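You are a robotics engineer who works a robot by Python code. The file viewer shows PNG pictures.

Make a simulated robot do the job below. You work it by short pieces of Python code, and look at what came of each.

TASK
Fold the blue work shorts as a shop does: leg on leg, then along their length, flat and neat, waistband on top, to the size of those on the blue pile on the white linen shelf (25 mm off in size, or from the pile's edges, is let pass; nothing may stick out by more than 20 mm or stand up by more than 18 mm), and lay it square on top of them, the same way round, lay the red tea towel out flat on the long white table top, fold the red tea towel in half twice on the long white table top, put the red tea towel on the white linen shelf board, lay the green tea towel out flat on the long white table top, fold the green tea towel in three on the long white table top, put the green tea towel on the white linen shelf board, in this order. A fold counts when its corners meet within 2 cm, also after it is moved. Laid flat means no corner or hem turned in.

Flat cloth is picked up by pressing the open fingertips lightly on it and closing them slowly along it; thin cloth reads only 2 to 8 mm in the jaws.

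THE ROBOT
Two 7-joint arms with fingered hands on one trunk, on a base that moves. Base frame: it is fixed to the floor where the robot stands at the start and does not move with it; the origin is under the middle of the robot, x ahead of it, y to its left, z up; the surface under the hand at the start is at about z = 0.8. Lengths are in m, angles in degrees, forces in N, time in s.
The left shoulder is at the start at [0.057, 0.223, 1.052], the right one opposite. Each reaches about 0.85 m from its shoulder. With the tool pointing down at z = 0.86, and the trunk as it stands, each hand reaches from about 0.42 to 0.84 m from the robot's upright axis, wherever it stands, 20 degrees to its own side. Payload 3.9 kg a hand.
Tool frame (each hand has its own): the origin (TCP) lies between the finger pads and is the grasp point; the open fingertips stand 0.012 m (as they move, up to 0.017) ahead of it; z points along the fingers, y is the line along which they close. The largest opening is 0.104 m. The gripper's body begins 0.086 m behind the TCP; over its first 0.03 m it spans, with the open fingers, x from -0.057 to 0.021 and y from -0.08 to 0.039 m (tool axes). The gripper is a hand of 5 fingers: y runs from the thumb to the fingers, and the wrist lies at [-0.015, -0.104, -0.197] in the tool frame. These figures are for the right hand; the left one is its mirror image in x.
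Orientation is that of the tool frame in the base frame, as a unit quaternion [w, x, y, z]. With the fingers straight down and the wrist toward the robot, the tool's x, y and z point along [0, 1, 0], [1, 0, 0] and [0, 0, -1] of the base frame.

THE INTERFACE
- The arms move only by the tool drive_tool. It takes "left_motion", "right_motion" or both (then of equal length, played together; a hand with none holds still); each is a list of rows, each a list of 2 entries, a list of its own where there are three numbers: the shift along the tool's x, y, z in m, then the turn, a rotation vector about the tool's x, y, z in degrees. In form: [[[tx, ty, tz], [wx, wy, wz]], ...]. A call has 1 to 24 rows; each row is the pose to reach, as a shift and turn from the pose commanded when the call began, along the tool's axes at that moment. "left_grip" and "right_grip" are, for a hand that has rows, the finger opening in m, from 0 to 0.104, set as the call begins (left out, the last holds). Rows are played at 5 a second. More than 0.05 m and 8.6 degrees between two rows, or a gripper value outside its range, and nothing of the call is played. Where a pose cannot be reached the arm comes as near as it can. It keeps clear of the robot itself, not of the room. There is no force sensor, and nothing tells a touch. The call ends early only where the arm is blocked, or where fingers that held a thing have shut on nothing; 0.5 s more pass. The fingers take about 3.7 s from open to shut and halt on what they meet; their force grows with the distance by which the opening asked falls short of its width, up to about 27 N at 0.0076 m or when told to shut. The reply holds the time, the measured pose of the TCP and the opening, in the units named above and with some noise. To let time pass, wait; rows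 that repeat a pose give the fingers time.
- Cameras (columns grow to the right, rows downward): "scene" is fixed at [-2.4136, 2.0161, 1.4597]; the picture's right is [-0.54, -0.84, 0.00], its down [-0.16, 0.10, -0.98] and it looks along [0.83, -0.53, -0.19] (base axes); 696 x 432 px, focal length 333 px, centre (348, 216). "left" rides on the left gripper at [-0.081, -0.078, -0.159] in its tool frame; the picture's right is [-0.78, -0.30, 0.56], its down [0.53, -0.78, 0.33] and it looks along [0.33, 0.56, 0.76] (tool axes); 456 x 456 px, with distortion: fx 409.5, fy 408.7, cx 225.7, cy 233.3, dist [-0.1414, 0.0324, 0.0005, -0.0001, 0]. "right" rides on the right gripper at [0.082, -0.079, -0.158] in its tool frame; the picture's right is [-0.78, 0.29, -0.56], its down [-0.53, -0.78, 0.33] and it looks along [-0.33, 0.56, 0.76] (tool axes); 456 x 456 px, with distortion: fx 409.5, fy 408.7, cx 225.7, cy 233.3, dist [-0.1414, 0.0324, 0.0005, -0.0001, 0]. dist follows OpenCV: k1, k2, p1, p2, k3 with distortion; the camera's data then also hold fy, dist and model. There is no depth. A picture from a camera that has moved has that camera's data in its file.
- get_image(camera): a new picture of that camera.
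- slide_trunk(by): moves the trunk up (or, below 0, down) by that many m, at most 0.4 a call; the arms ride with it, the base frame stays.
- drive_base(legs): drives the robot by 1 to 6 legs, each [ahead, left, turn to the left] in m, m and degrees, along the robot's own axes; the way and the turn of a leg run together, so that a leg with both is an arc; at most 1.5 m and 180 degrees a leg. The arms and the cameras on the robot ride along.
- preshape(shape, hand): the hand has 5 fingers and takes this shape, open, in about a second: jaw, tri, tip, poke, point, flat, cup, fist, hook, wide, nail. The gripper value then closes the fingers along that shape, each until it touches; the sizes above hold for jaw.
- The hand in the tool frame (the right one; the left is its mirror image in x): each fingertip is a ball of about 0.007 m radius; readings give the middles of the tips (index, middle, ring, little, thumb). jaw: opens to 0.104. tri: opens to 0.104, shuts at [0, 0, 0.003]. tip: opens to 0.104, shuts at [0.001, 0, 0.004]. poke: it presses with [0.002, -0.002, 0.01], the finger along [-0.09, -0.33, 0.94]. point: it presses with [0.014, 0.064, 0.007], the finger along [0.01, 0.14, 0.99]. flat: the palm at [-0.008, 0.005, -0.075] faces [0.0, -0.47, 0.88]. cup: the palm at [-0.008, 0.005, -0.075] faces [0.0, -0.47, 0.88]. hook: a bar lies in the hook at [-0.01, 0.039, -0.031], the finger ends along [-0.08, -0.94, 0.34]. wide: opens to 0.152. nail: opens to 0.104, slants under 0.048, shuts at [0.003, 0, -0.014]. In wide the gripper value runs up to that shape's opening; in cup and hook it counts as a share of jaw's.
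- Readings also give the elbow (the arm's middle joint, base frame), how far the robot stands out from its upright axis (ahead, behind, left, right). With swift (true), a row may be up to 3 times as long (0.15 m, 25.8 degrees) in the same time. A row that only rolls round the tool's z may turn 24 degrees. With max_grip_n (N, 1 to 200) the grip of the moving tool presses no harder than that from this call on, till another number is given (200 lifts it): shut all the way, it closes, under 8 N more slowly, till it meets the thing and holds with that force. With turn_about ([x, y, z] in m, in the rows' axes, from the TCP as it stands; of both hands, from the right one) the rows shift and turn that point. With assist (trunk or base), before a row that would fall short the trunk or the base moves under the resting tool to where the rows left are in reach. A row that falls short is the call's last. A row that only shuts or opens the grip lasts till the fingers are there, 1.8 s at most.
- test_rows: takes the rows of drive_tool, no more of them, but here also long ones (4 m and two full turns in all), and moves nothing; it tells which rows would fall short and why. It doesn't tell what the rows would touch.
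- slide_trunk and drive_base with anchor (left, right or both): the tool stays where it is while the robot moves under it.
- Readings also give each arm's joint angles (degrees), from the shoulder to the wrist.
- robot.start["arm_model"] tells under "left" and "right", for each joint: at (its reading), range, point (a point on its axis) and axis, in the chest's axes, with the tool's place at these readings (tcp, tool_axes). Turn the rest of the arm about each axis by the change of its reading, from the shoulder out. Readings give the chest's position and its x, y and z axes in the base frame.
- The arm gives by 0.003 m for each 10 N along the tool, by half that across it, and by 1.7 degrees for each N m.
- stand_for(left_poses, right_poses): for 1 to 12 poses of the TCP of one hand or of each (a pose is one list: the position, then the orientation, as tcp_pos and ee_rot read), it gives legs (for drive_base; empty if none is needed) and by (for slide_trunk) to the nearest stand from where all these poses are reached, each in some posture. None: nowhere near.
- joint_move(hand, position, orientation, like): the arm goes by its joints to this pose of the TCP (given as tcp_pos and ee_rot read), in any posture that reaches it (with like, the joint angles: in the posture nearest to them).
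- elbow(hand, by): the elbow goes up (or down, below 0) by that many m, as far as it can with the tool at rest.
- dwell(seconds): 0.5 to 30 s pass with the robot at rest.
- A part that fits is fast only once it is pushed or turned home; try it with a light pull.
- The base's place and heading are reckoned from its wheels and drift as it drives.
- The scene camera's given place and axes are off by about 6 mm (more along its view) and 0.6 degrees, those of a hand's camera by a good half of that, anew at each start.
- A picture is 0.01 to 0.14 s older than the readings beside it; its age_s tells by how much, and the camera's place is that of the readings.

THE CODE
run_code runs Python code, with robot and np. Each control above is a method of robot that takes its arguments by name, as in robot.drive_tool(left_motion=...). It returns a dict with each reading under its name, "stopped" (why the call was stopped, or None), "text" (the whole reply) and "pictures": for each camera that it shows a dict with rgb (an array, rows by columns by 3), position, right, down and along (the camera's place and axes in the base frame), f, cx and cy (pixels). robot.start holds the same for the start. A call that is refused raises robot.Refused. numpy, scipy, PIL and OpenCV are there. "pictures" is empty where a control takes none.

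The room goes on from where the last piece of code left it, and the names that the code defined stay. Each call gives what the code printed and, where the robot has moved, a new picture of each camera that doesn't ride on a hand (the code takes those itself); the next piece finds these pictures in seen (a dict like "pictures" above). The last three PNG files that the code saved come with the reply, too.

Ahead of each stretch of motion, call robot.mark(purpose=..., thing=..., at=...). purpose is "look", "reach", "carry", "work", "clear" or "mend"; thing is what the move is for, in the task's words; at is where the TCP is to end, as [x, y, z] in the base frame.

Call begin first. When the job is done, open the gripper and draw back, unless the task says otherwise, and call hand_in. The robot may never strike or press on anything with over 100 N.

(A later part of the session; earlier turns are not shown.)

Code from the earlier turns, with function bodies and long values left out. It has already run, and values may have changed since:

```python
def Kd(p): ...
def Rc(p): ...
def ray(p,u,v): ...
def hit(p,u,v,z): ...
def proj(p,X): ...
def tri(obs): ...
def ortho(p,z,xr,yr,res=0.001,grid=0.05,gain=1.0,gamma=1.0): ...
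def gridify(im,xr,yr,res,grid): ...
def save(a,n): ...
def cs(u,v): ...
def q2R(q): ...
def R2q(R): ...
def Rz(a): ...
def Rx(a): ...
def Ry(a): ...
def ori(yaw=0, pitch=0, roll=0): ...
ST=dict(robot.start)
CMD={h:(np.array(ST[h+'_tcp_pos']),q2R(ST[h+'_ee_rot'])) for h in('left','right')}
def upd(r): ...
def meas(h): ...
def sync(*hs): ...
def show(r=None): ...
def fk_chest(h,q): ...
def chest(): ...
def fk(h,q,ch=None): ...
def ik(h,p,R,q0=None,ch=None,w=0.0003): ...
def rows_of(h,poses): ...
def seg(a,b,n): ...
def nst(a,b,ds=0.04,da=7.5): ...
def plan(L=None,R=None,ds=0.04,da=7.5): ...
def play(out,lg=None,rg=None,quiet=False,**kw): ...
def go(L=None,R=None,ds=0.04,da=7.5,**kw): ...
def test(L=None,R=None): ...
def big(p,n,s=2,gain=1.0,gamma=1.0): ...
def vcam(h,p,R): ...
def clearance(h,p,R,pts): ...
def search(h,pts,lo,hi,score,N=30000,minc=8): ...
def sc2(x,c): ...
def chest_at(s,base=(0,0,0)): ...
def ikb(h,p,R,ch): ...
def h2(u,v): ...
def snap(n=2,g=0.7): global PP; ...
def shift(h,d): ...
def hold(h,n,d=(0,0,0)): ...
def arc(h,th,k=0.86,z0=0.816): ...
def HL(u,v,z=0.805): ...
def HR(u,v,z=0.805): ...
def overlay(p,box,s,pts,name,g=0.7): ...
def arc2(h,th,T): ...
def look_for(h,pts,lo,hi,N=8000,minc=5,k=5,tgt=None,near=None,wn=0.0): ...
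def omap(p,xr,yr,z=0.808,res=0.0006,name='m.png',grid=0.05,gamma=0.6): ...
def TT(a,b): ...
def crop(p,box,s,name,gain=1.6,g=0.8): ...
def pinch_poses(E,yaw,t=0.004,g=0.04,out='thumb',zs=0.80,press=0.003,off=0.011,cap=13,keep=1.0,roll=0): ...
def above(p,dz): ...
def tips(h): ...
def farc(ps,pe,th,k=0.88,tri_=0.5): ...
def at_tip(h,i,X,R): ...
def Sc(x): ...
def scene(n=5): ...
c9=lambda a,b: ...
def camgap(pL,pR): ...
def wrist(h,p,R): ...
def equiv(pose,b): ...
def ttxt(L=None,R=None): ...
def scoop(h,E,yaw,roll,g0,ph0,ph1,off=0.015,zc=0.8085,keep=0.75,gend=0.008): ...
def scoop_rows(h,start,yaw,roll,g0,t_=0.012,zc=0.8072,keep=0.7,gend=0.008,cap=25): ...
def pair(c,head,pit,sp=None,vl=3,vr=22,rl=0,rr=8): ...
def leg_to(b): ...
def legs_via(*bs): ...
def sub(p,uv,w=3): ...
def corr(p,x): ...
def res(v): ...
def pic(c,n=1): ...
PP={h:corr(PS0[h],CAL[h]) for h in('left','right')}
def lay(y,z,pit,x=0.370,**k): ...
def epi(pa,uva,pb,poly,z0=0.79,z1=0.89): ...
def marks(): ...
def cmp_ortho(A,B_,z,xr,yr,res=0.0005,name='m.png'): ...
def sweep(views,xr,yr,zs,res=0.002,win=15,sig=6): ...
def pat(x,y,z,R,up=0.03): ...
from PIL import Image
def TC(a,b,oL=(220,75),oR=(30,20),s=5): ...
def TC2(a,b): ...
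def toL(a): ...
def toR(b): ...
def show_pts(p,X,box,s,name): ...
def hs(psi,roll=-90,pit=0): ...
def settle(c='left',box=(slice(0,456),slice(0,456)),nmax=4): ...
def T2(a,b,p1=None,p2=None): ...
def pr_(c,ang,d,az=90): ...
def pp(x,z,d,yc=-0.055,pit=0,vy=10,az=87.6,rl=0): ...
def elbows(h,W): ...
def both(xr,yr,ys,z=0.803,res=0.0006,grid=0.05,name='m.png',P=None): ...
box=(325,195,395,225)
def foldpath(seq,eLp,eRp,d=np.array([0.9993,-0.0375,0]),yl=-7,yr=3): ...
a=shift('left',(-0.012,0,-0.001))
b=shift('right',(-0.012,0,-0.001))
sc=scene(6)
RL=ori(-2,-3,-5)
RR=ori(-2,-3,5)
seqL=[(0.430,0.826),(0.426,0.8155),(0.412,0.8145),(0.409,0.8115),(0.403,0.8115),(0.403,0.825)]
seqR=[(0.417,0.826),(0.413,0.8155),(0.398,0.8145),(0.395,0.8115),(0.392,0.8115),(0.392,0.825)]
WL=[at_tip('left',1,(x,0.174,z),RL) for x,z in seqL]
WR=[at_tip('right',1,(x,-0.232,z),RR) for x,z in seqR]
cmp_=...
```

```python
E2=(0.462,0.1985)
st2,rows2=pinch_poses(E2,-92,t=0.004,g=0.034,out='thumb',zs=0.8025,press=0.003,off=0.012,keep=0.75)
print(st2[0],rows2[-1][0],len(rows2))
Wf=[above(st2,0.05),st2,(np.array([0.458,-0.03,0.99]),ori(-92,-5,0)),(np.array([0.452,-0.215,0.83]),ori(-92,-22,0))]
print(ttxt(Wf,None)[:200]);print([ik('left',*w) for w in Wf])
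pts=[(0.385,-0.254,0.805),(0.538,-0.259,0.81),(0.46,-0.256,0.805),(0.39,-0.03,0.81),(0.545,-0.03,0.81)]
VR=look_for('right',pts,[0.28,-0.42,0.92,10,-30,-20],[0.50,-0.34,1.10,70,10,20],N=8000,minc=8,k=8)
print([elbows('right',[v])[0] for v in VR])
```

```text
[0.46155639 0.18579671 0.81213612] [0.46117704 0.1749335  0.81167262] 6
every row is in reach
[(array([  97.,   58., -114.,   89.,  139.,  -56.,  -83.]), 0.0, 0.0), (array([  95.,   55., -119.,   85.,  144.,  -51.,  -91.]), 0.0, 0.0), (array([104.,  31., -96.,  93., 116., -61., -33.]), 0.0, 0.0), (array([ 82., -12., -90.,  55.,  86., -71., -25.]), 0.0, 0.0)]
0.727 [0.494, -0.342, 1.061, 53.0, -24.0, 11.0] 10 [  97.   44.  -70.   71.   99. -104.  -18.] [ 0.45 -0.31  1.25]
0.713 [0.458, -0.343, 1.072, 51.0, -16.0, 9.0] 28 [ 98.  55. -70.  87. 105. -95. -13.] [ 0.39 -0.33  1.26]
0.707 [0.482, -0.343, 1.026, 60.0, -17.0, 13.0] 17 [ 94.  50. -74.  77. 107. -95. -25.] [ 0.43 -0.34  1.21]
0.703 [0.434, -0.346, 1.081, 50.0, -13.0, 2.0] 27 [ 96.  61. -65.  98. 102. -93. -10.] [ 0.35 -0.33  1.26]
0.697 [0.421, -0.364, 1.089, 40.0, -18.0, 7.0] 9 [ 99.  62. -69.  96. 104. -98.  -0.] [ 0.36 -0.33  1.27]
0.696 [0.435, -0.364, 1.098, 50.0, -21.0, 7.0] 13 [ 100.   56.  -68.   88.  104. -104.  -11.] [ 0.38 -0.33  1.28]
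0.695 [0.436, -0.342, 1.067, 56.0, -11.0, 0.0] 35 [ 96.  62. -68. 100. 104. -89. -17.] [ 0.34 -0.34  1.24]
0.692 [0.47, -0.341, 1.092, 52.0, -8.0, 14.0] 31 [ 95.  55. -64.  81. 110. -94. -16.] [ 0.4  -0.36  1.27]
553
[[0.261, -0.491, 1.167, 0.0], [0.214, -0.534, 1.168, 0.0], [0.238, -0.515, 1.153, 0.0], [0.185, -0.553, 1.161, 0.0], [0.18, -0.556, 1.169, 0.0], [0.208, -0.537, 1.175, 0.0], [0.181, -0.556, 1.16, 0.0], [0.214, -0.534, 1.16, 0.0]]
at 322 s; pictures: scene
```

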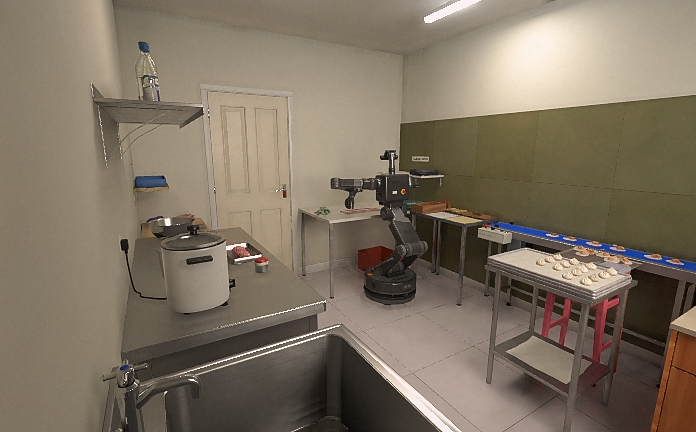

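```python
wR=(np.array([0.50,-0.35,1.06]),ori(53,-24,11))
mR=(np.array([0.46,-0.27,0.96]),ori(25,-14,8))
mL=(np.array([0.43,0.19,0.895]),ori(-47,0,-2))
aL=above(st2,0.05)
print(ttxt([mL,aL],[mR,wR])[:40],elbows('right',seg(CMD['right'],mR,3)+seg(mR,wR,3)))
robot.mark(purpose='reach',thing='red tea towel',at=st2[0].round(3).tolist())
go([mL,aL],[mR,wR],da=8.3,lg=0.034,rg=0.045)
snap(3)
cmp_=np.concatenate([ortho(PP['left'],0.806,(0.37,0.59),(0.06,0.26),0.00025,0.02,gamma=0.6),ortho(PP['right'],0.806,(0.37,0.59),(-0.28,-0.08),0.00025,0.02,gamma=0.6)],1);save(cmp_,'m.png')
print(tips('left'))
```

```text
every row is in reach [[0.191, -0.549, 1.119, 0.0], [0.192, -0.549, 1.13, 0.0], [0.211, -0.537, 1.14, 0.0], [0.22, -0.53, 1.147, 0.0], [0.237, -0.515, 1.164, 0.0], [0.26, -0.491, 1.182, 0.0]]
t 324.7 stop None base [-0.0013, -0.049, -1.5] chest [-0.0118, -0.0464, 1.1478] trunk [-0.263, 0.129]
  left [0.4618 0.1864 0.8611] err [ 0.0002  0.0006 -0.001 ] 0.4 gap 0.034 q [92.2, 59.9, -106.1, 89.3, 134.7, -57.4, -80.9]
  right [ 0.5004 -0.3489  1.0605] err [0.0004 0.0011 0.0005] 0.2 gap 0.0432 q [103.4, 44.8, -81.7, 69.6, 105.7, -98.6, -20.2]
[[0.4542 0.1623 0.859 ]
 [0.4719 0.1624 0.8599]
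 [0.4887 0.1602 0.8635]
 [0.5039 0.1588 0.8761]
 [0.4623 0.2114 0.8556]]
at 325 s; pictures: scene, h.png, m.png
```

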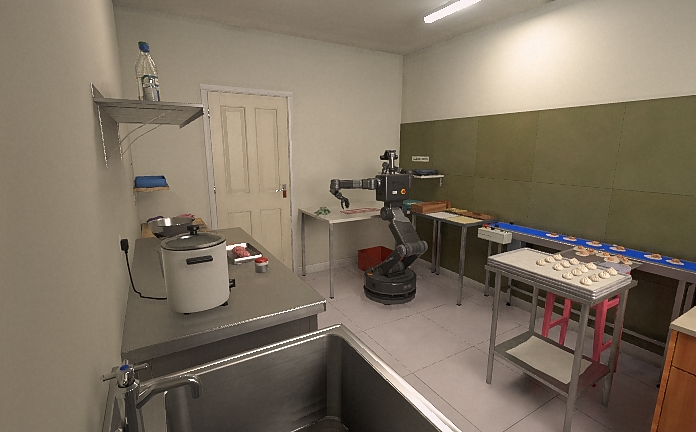

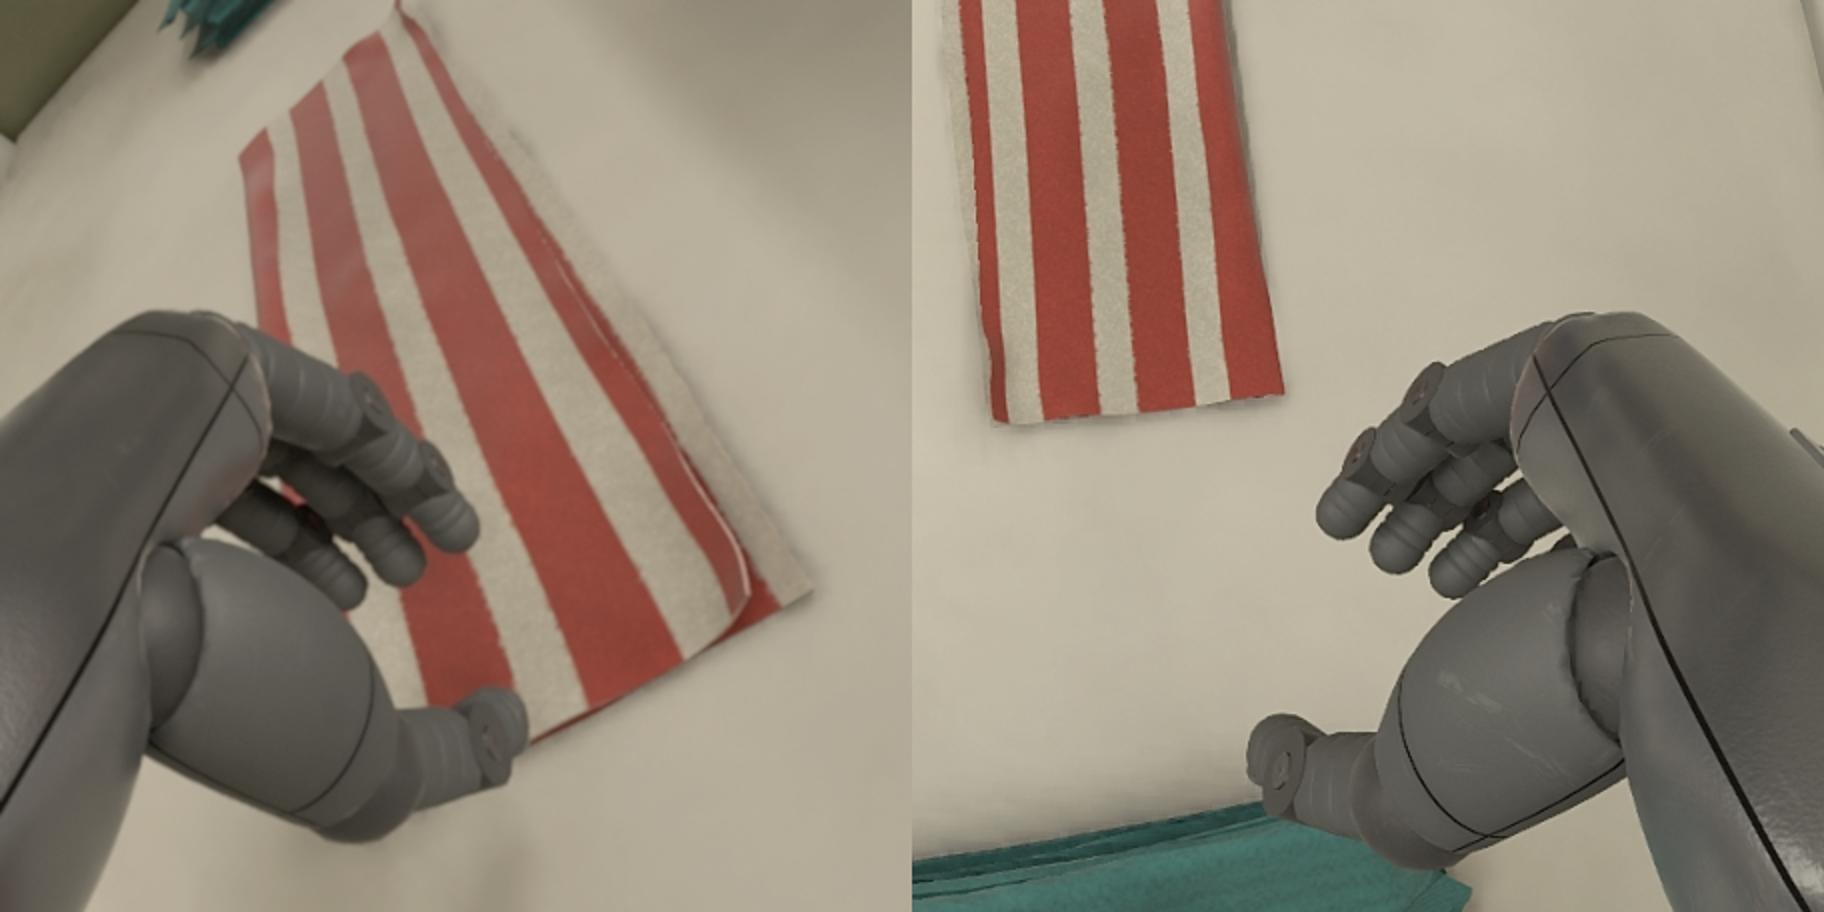

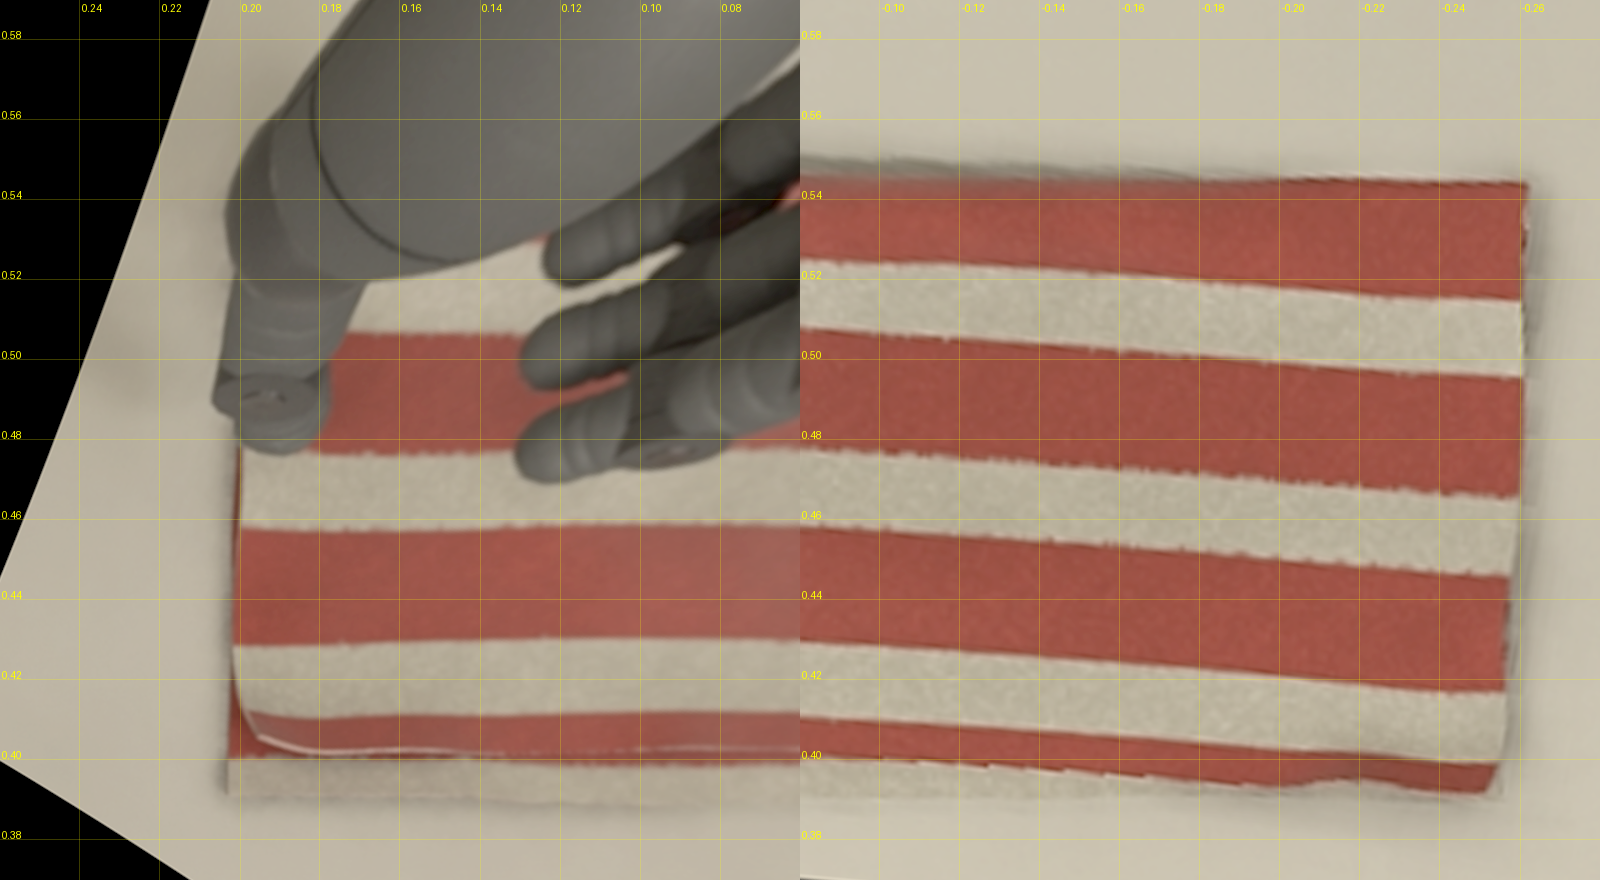

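```python
E2=(0.463,0.2005)
st2,rows2=pinch_poses(E2,-92,t=0.004,g=0.034,out='thumb',zs=0.8025,press=0.003,off=0.012,keep=0.75)
go([above(st2,0.012),st2],None,ds=[0.02,0.006],quiet=True)
print(tips('left'))
play({'left':rows2+[rows2[-1]]*2},lg=0.0,max_grip_n=14)
S2=CMD['left'][0].copy()
snap(1);Image.open('h.png').save('h0.png')
robot.mark(purpose='work',thing='red tea towel',at=[0.452,-0.22,0.83])
go([(S2+[0,-0.012,0.035],ori(-92,6,0))],None,ds=0.012)
snap(1)
```

```text
[[0.4563 0.1641 0.8126]
 [0.474  0.1642 0.8135]
 [0.4907 0.1621 0.8172]
 [0.5059 0.1607 0.8298]
 [0.4643 0.2133 0.8094]]
t 327.8 stop None base [-0.0013, -0.049, -1.5] chest [-0.0127, -0.0463, 1.1479] trunk [-0.263, 0.129]
  left [0.4642 0.1784 0.8153] err [0.002  0.0015 0.0036] 0.4 gap 0.0 q [82.0, 57.7, -102.6, 82.6, 142.6, -55.7, -92.6]
  right [ 0.5005 -0.3487  1.0602] err [0.0005 0.0013 0.0002] 0.2 gap 0.0432 q [103.3, 44.6, -81.7, 69.4, 105.6, -98.5, -20.3]
t 329.3 stop None base [-0.0012, -0.049, -1.5] chest [-0.0115, -0.0465, 1.1478] trunk [-0.263, 0.129]
  left [0.4623 0.1651 0.8455] err [ 0.0001  0.0002 -0.0012] 0.2 gap 0.0 q [89.9, 57.5, -105.5, 89.8, 133.0, -54.3, -78.8]
  right [ 0.5009 -0.3488  1.0601] err [0.0009 0.0012 0.0001] 0.2 gap 0.0432 q [103.3, 44.7, -81.7, 69.6, 105.7, -98.6, -20.2]
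at 330 s; pictures: scene, h0.png, h.png
```

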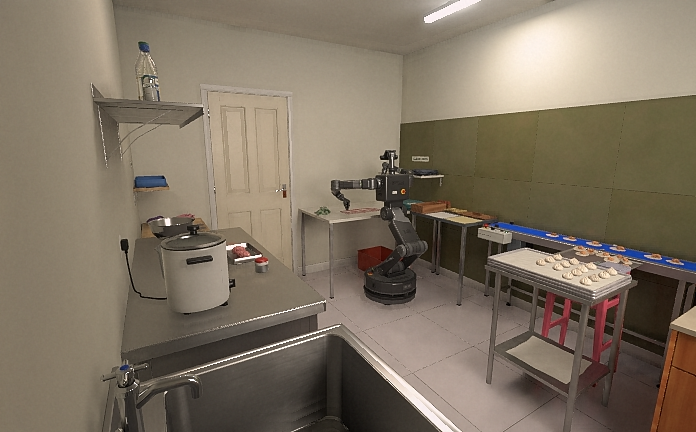

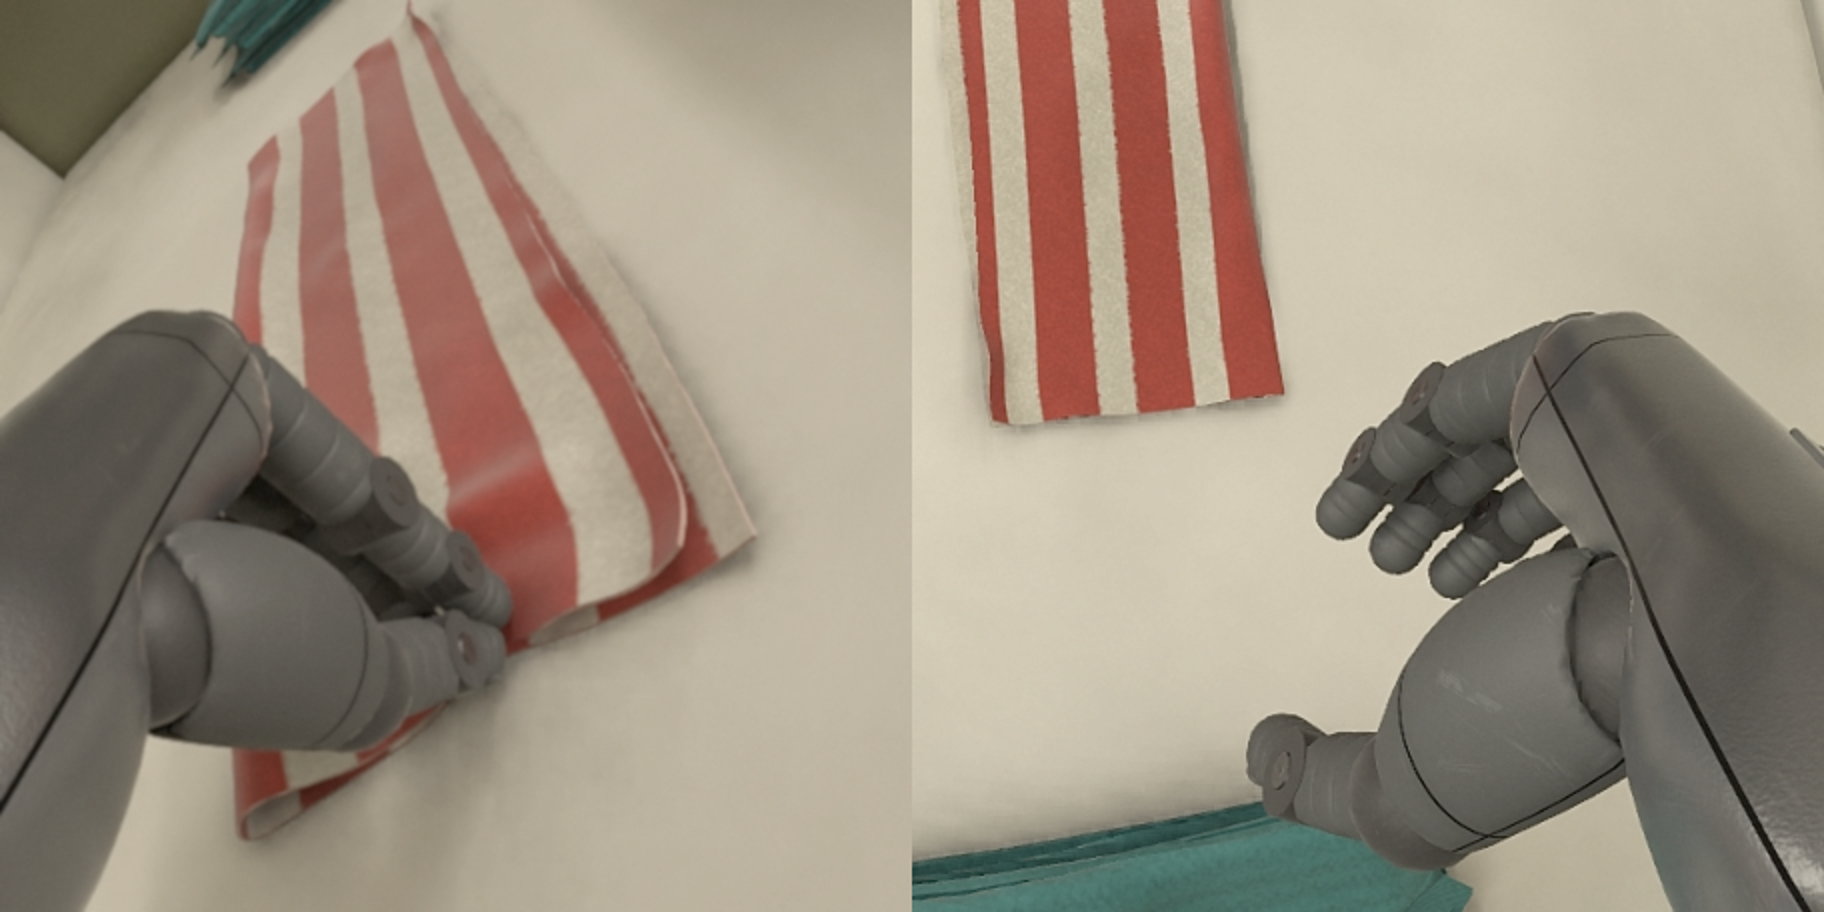

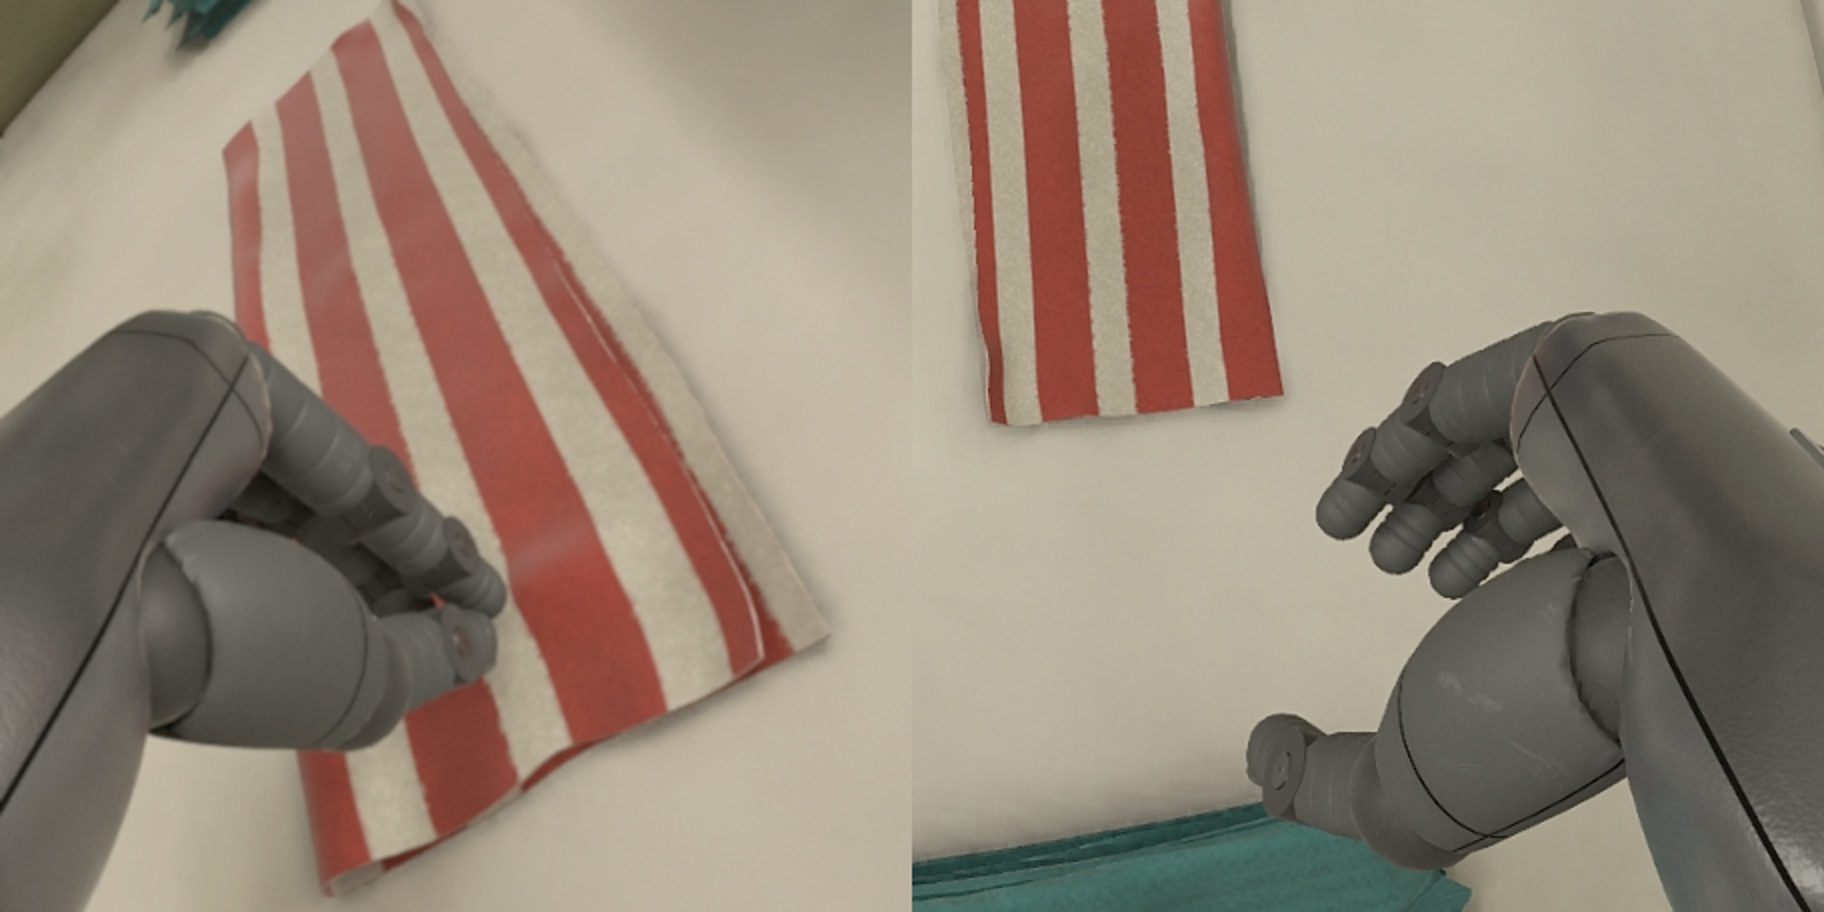

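```python
print([HL(*uv,0.804) for uv in [(830,636),(666,712),(571,745),(520,792),(437,838),(330,895)]])
```

```text
[array([0.3937, 0.1992, 0.804 ]), array([0.4357, 0.1955, 0.804 ]), array([0.4617, 0.1911, 0.804 ]), array([0.4796, 0.1956, 0.804 ]), array([0.5077, 0.1962, 0.804 ]), array([0.5483, 0.197 , 0.804 ])]
at 330 s; pictures: none, as the robot has not moved
```

```python
E2=(0.463,0.195)
st2,rows2=pinch_poses(E2,-92,t=0.0005,g=0.034,out='thumb',zs=0.8025,press=0.003,off=0.009,keep=0.6)
robot.mark(purpose='mend',thing='red tea towel',at=st2[0].round(3).tolist())
pl_={'left':seg(CMD['left'],above(st2,0.015),5)+seg(above(st2,0.015),st2,3)}
play(pl_,lg=0.034,quiet=True)
print(tips('left'),ST['left_finger_gap'])
play({'left':rows2+[rows2[-1]]*2},lg=0.0,max_grip_n=14)
print(tips('left'))
S2=CMD['left'][0].copy()
snap(1)
```

```text
[[0.4557 0.1554 0.8101]
 [0.474  0.1555 0.8103]
 [0.4907 0.1542 0.8139]
 [0.5052 0.1511 0.8272]
 [0.4643 0.2046 0.8088]] 0.0335
t 334.7 stop None base [-0.0012, -0.049, -1.5] chest [-0.0124, -0.0465, 1.148] trunk [-0.263, 0.129]
  left [0.4643 0.1707 0.8144] err [0.0022 0.0004 0.004 ] 0.1 gap 0.0 q [86.7, 55.8, -106.2, 86.7, 132.7, -52.8, -81.9]
  right [ 0.5012 -0.3485  1.0599] err [ 0.0012  0.0015 -0.0001] 0.2 gap 0.0432 q [103.3, 44.5, -81.7, 69.3, 105.6, -98.5, -20.3]
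[[0.4583 0.1686 0.8105]
 [0.4753 0.1691 0.8112]
 [0.4909 0.1702 0.8142]
 [0.5074 0.1687 0.8265]
 [0.4647 0.1822 0.8089]]
at 335 s; pictures: scene, h.png
```

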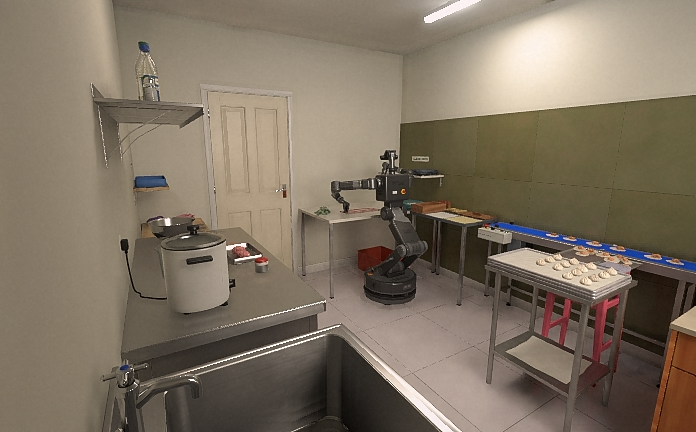

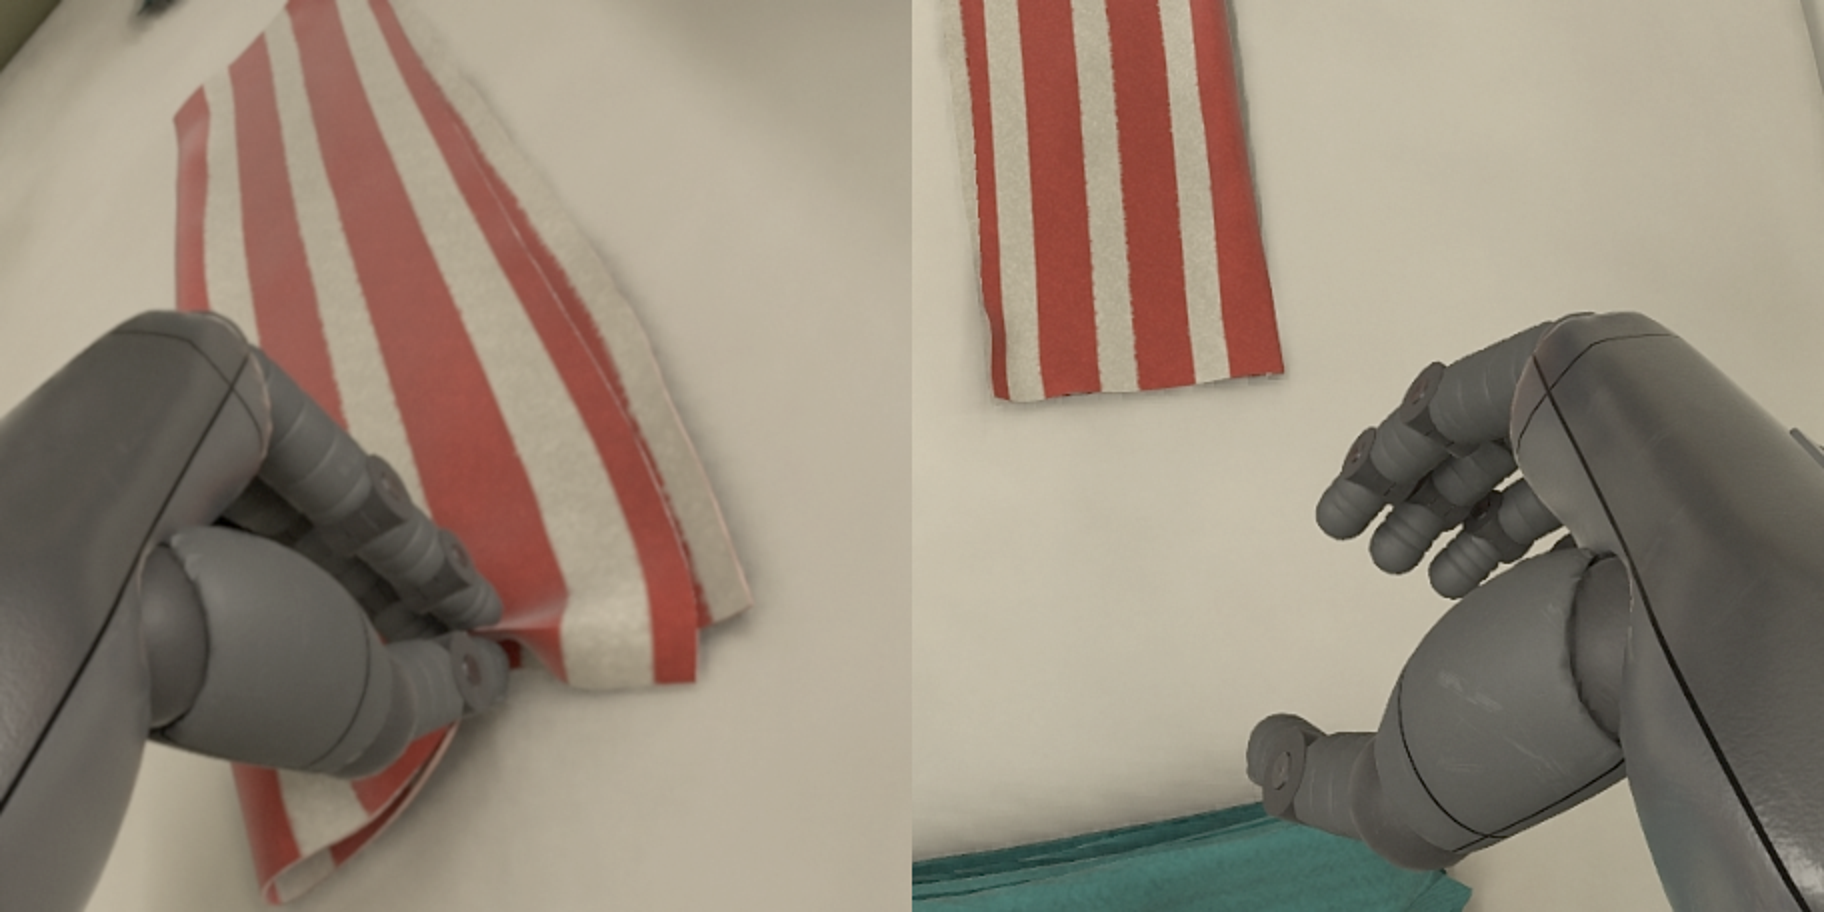

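```python
robot.mark(purpose='work',thing='red tea towel',at=[0.452,-0.21,0.83])
go([(S2+[0,-0.014,0.04],ori(-92,4,0))],None,ds=0.012)
snap(2)
sc=scene(4);crop(sc,(325,190,395,225),16,'s.png',gain=1.15)
```

```text
t 336.1 stop None base [-0.0012, -0.049, -1.5] chest [-0.0117, -0.0466, 1.1492] trunk [-0.263, 0.129]
  left [0.4629 0.1565 0.8493] err [ 0.0008  0.0002 -0.0011] 0.4 gap 0.0 q [92.0, 56.1, -107.4, 91.2, 130.9, -53.0, -75.7]
  right [ 0.5014 -0.3486  1.0601] err [0.0014 0.0014 0.0001] 0.2 gap 0.0432 q [103.1, 44.7, -81.8, 69.5, 105.6, -98.4, -20.2]
at 336 s; pictures: scene, h.png, s.png
```

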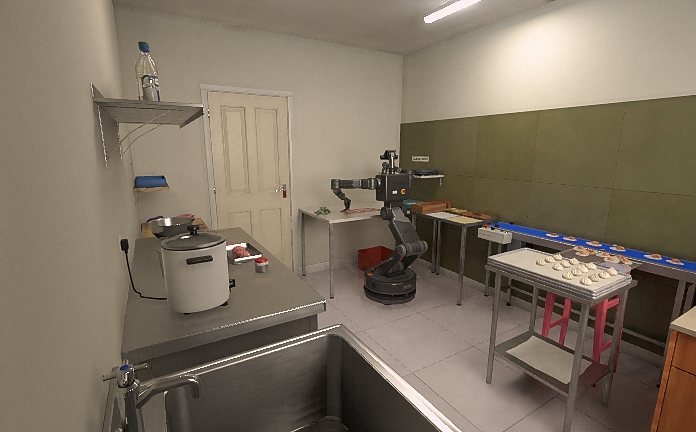

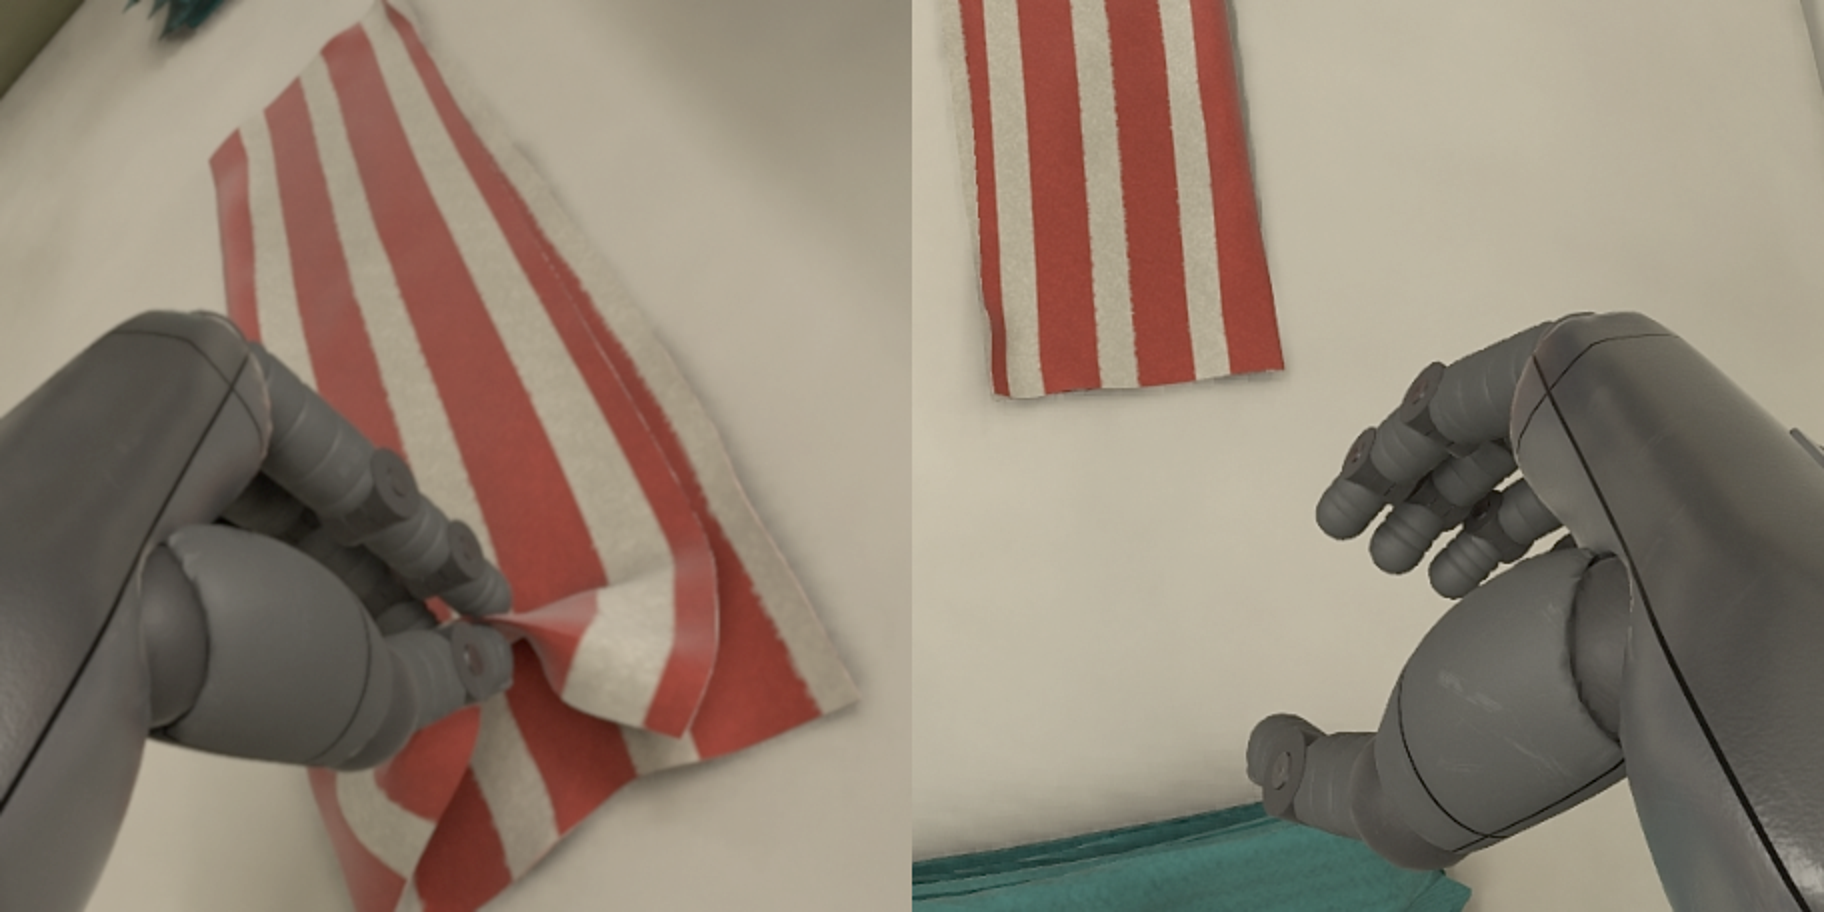

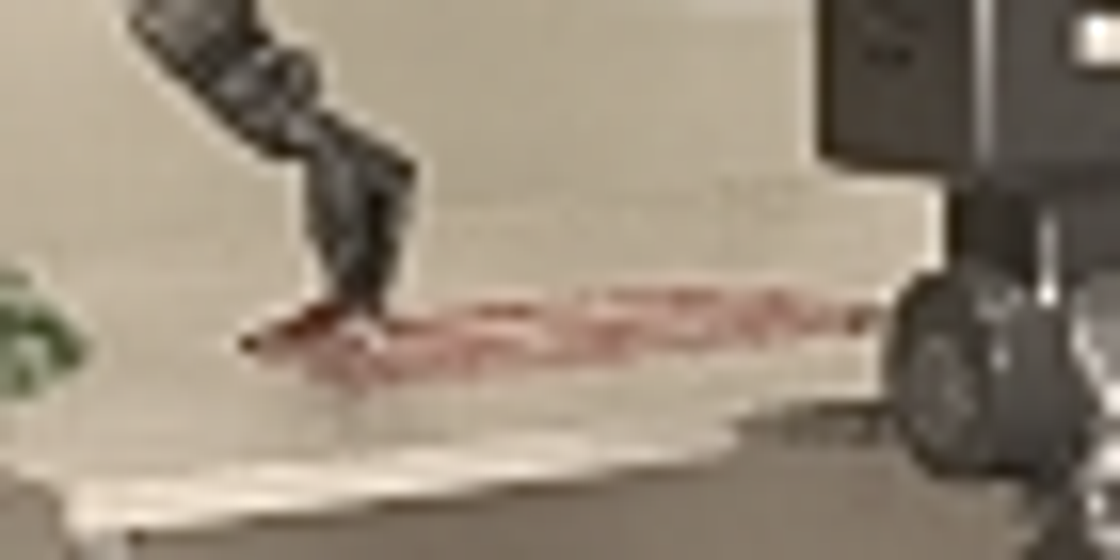

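```python
robot.mark(purpose='mend',thing='red tea towel',at=[0.456,0.172,0.82])
b_=(S2+[-0.008,0.001,0.009],ori(-92,4,0))
go([b_],None,ds=0.012,quiet=True)
play({'left':seg(b_,(b_[0]+[0,0.004,0.004],ori(-92,2,0)),4)+seg((b_[0]+[0,0.004,0.004],ori(-92,2,0)),(b_[0]+[0.004,0.008,0.028],ori(-92,1,0)),7)},lg=0.062)
snap(2)
cmp_=np.concatenate([ortho(PP['left'],0.805,(0.37,0.59),(0.06,0.26),0.00025,0.02,gamma=0.6),ortho(PP['right'],0.805,(0.37,0.59),(-0.28,-0.08),0.00025,0.02,gamma=0.6)],1);save(cmp_,'m.png')
print(tips('left'),ST['left_fingertips'])
```

```text
t 339.9 stop None base [-0.0012, -0.049, -1.5] chest [-0.0119, -0.0464, 1.1496] trunk [-0.263, 0.129]
  left [0.4583 0.18   0.8463] err [ 0.0002  0.0007 -0.0011] 0.1 gap 0.061 q [93.5, 57.8, -109.0, 91.6, 128.2, -54.7, -74.8]
  right [ 0.5013 -0.3484  1.06  ] err [0.0013 0.0016 0.    ] 0.2 gap 0.0432 q [103.1, 44.7, -81.8, 69.5, 105.6, -98.3, -20.2]
[[0.4514 0.1423 0.843 ]
 [0.4678 0.1418 0.8423]
 [0.4836 0.1409 0.847 ]
 [0.4993 0.1376 0.8594]
 [0.4598 0.2192 0.843 ]] [[-0.0056, 0.0379, 0.0039], [0.0108, 0.0378, 0.0046], [0.0266, 0.0382, -0.0001], [0.0424, 0.0412, -0.0124], [0.0002, -0.0393, 0.0027]]
at 340 s; pictures: scene, h.png, m.png
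```

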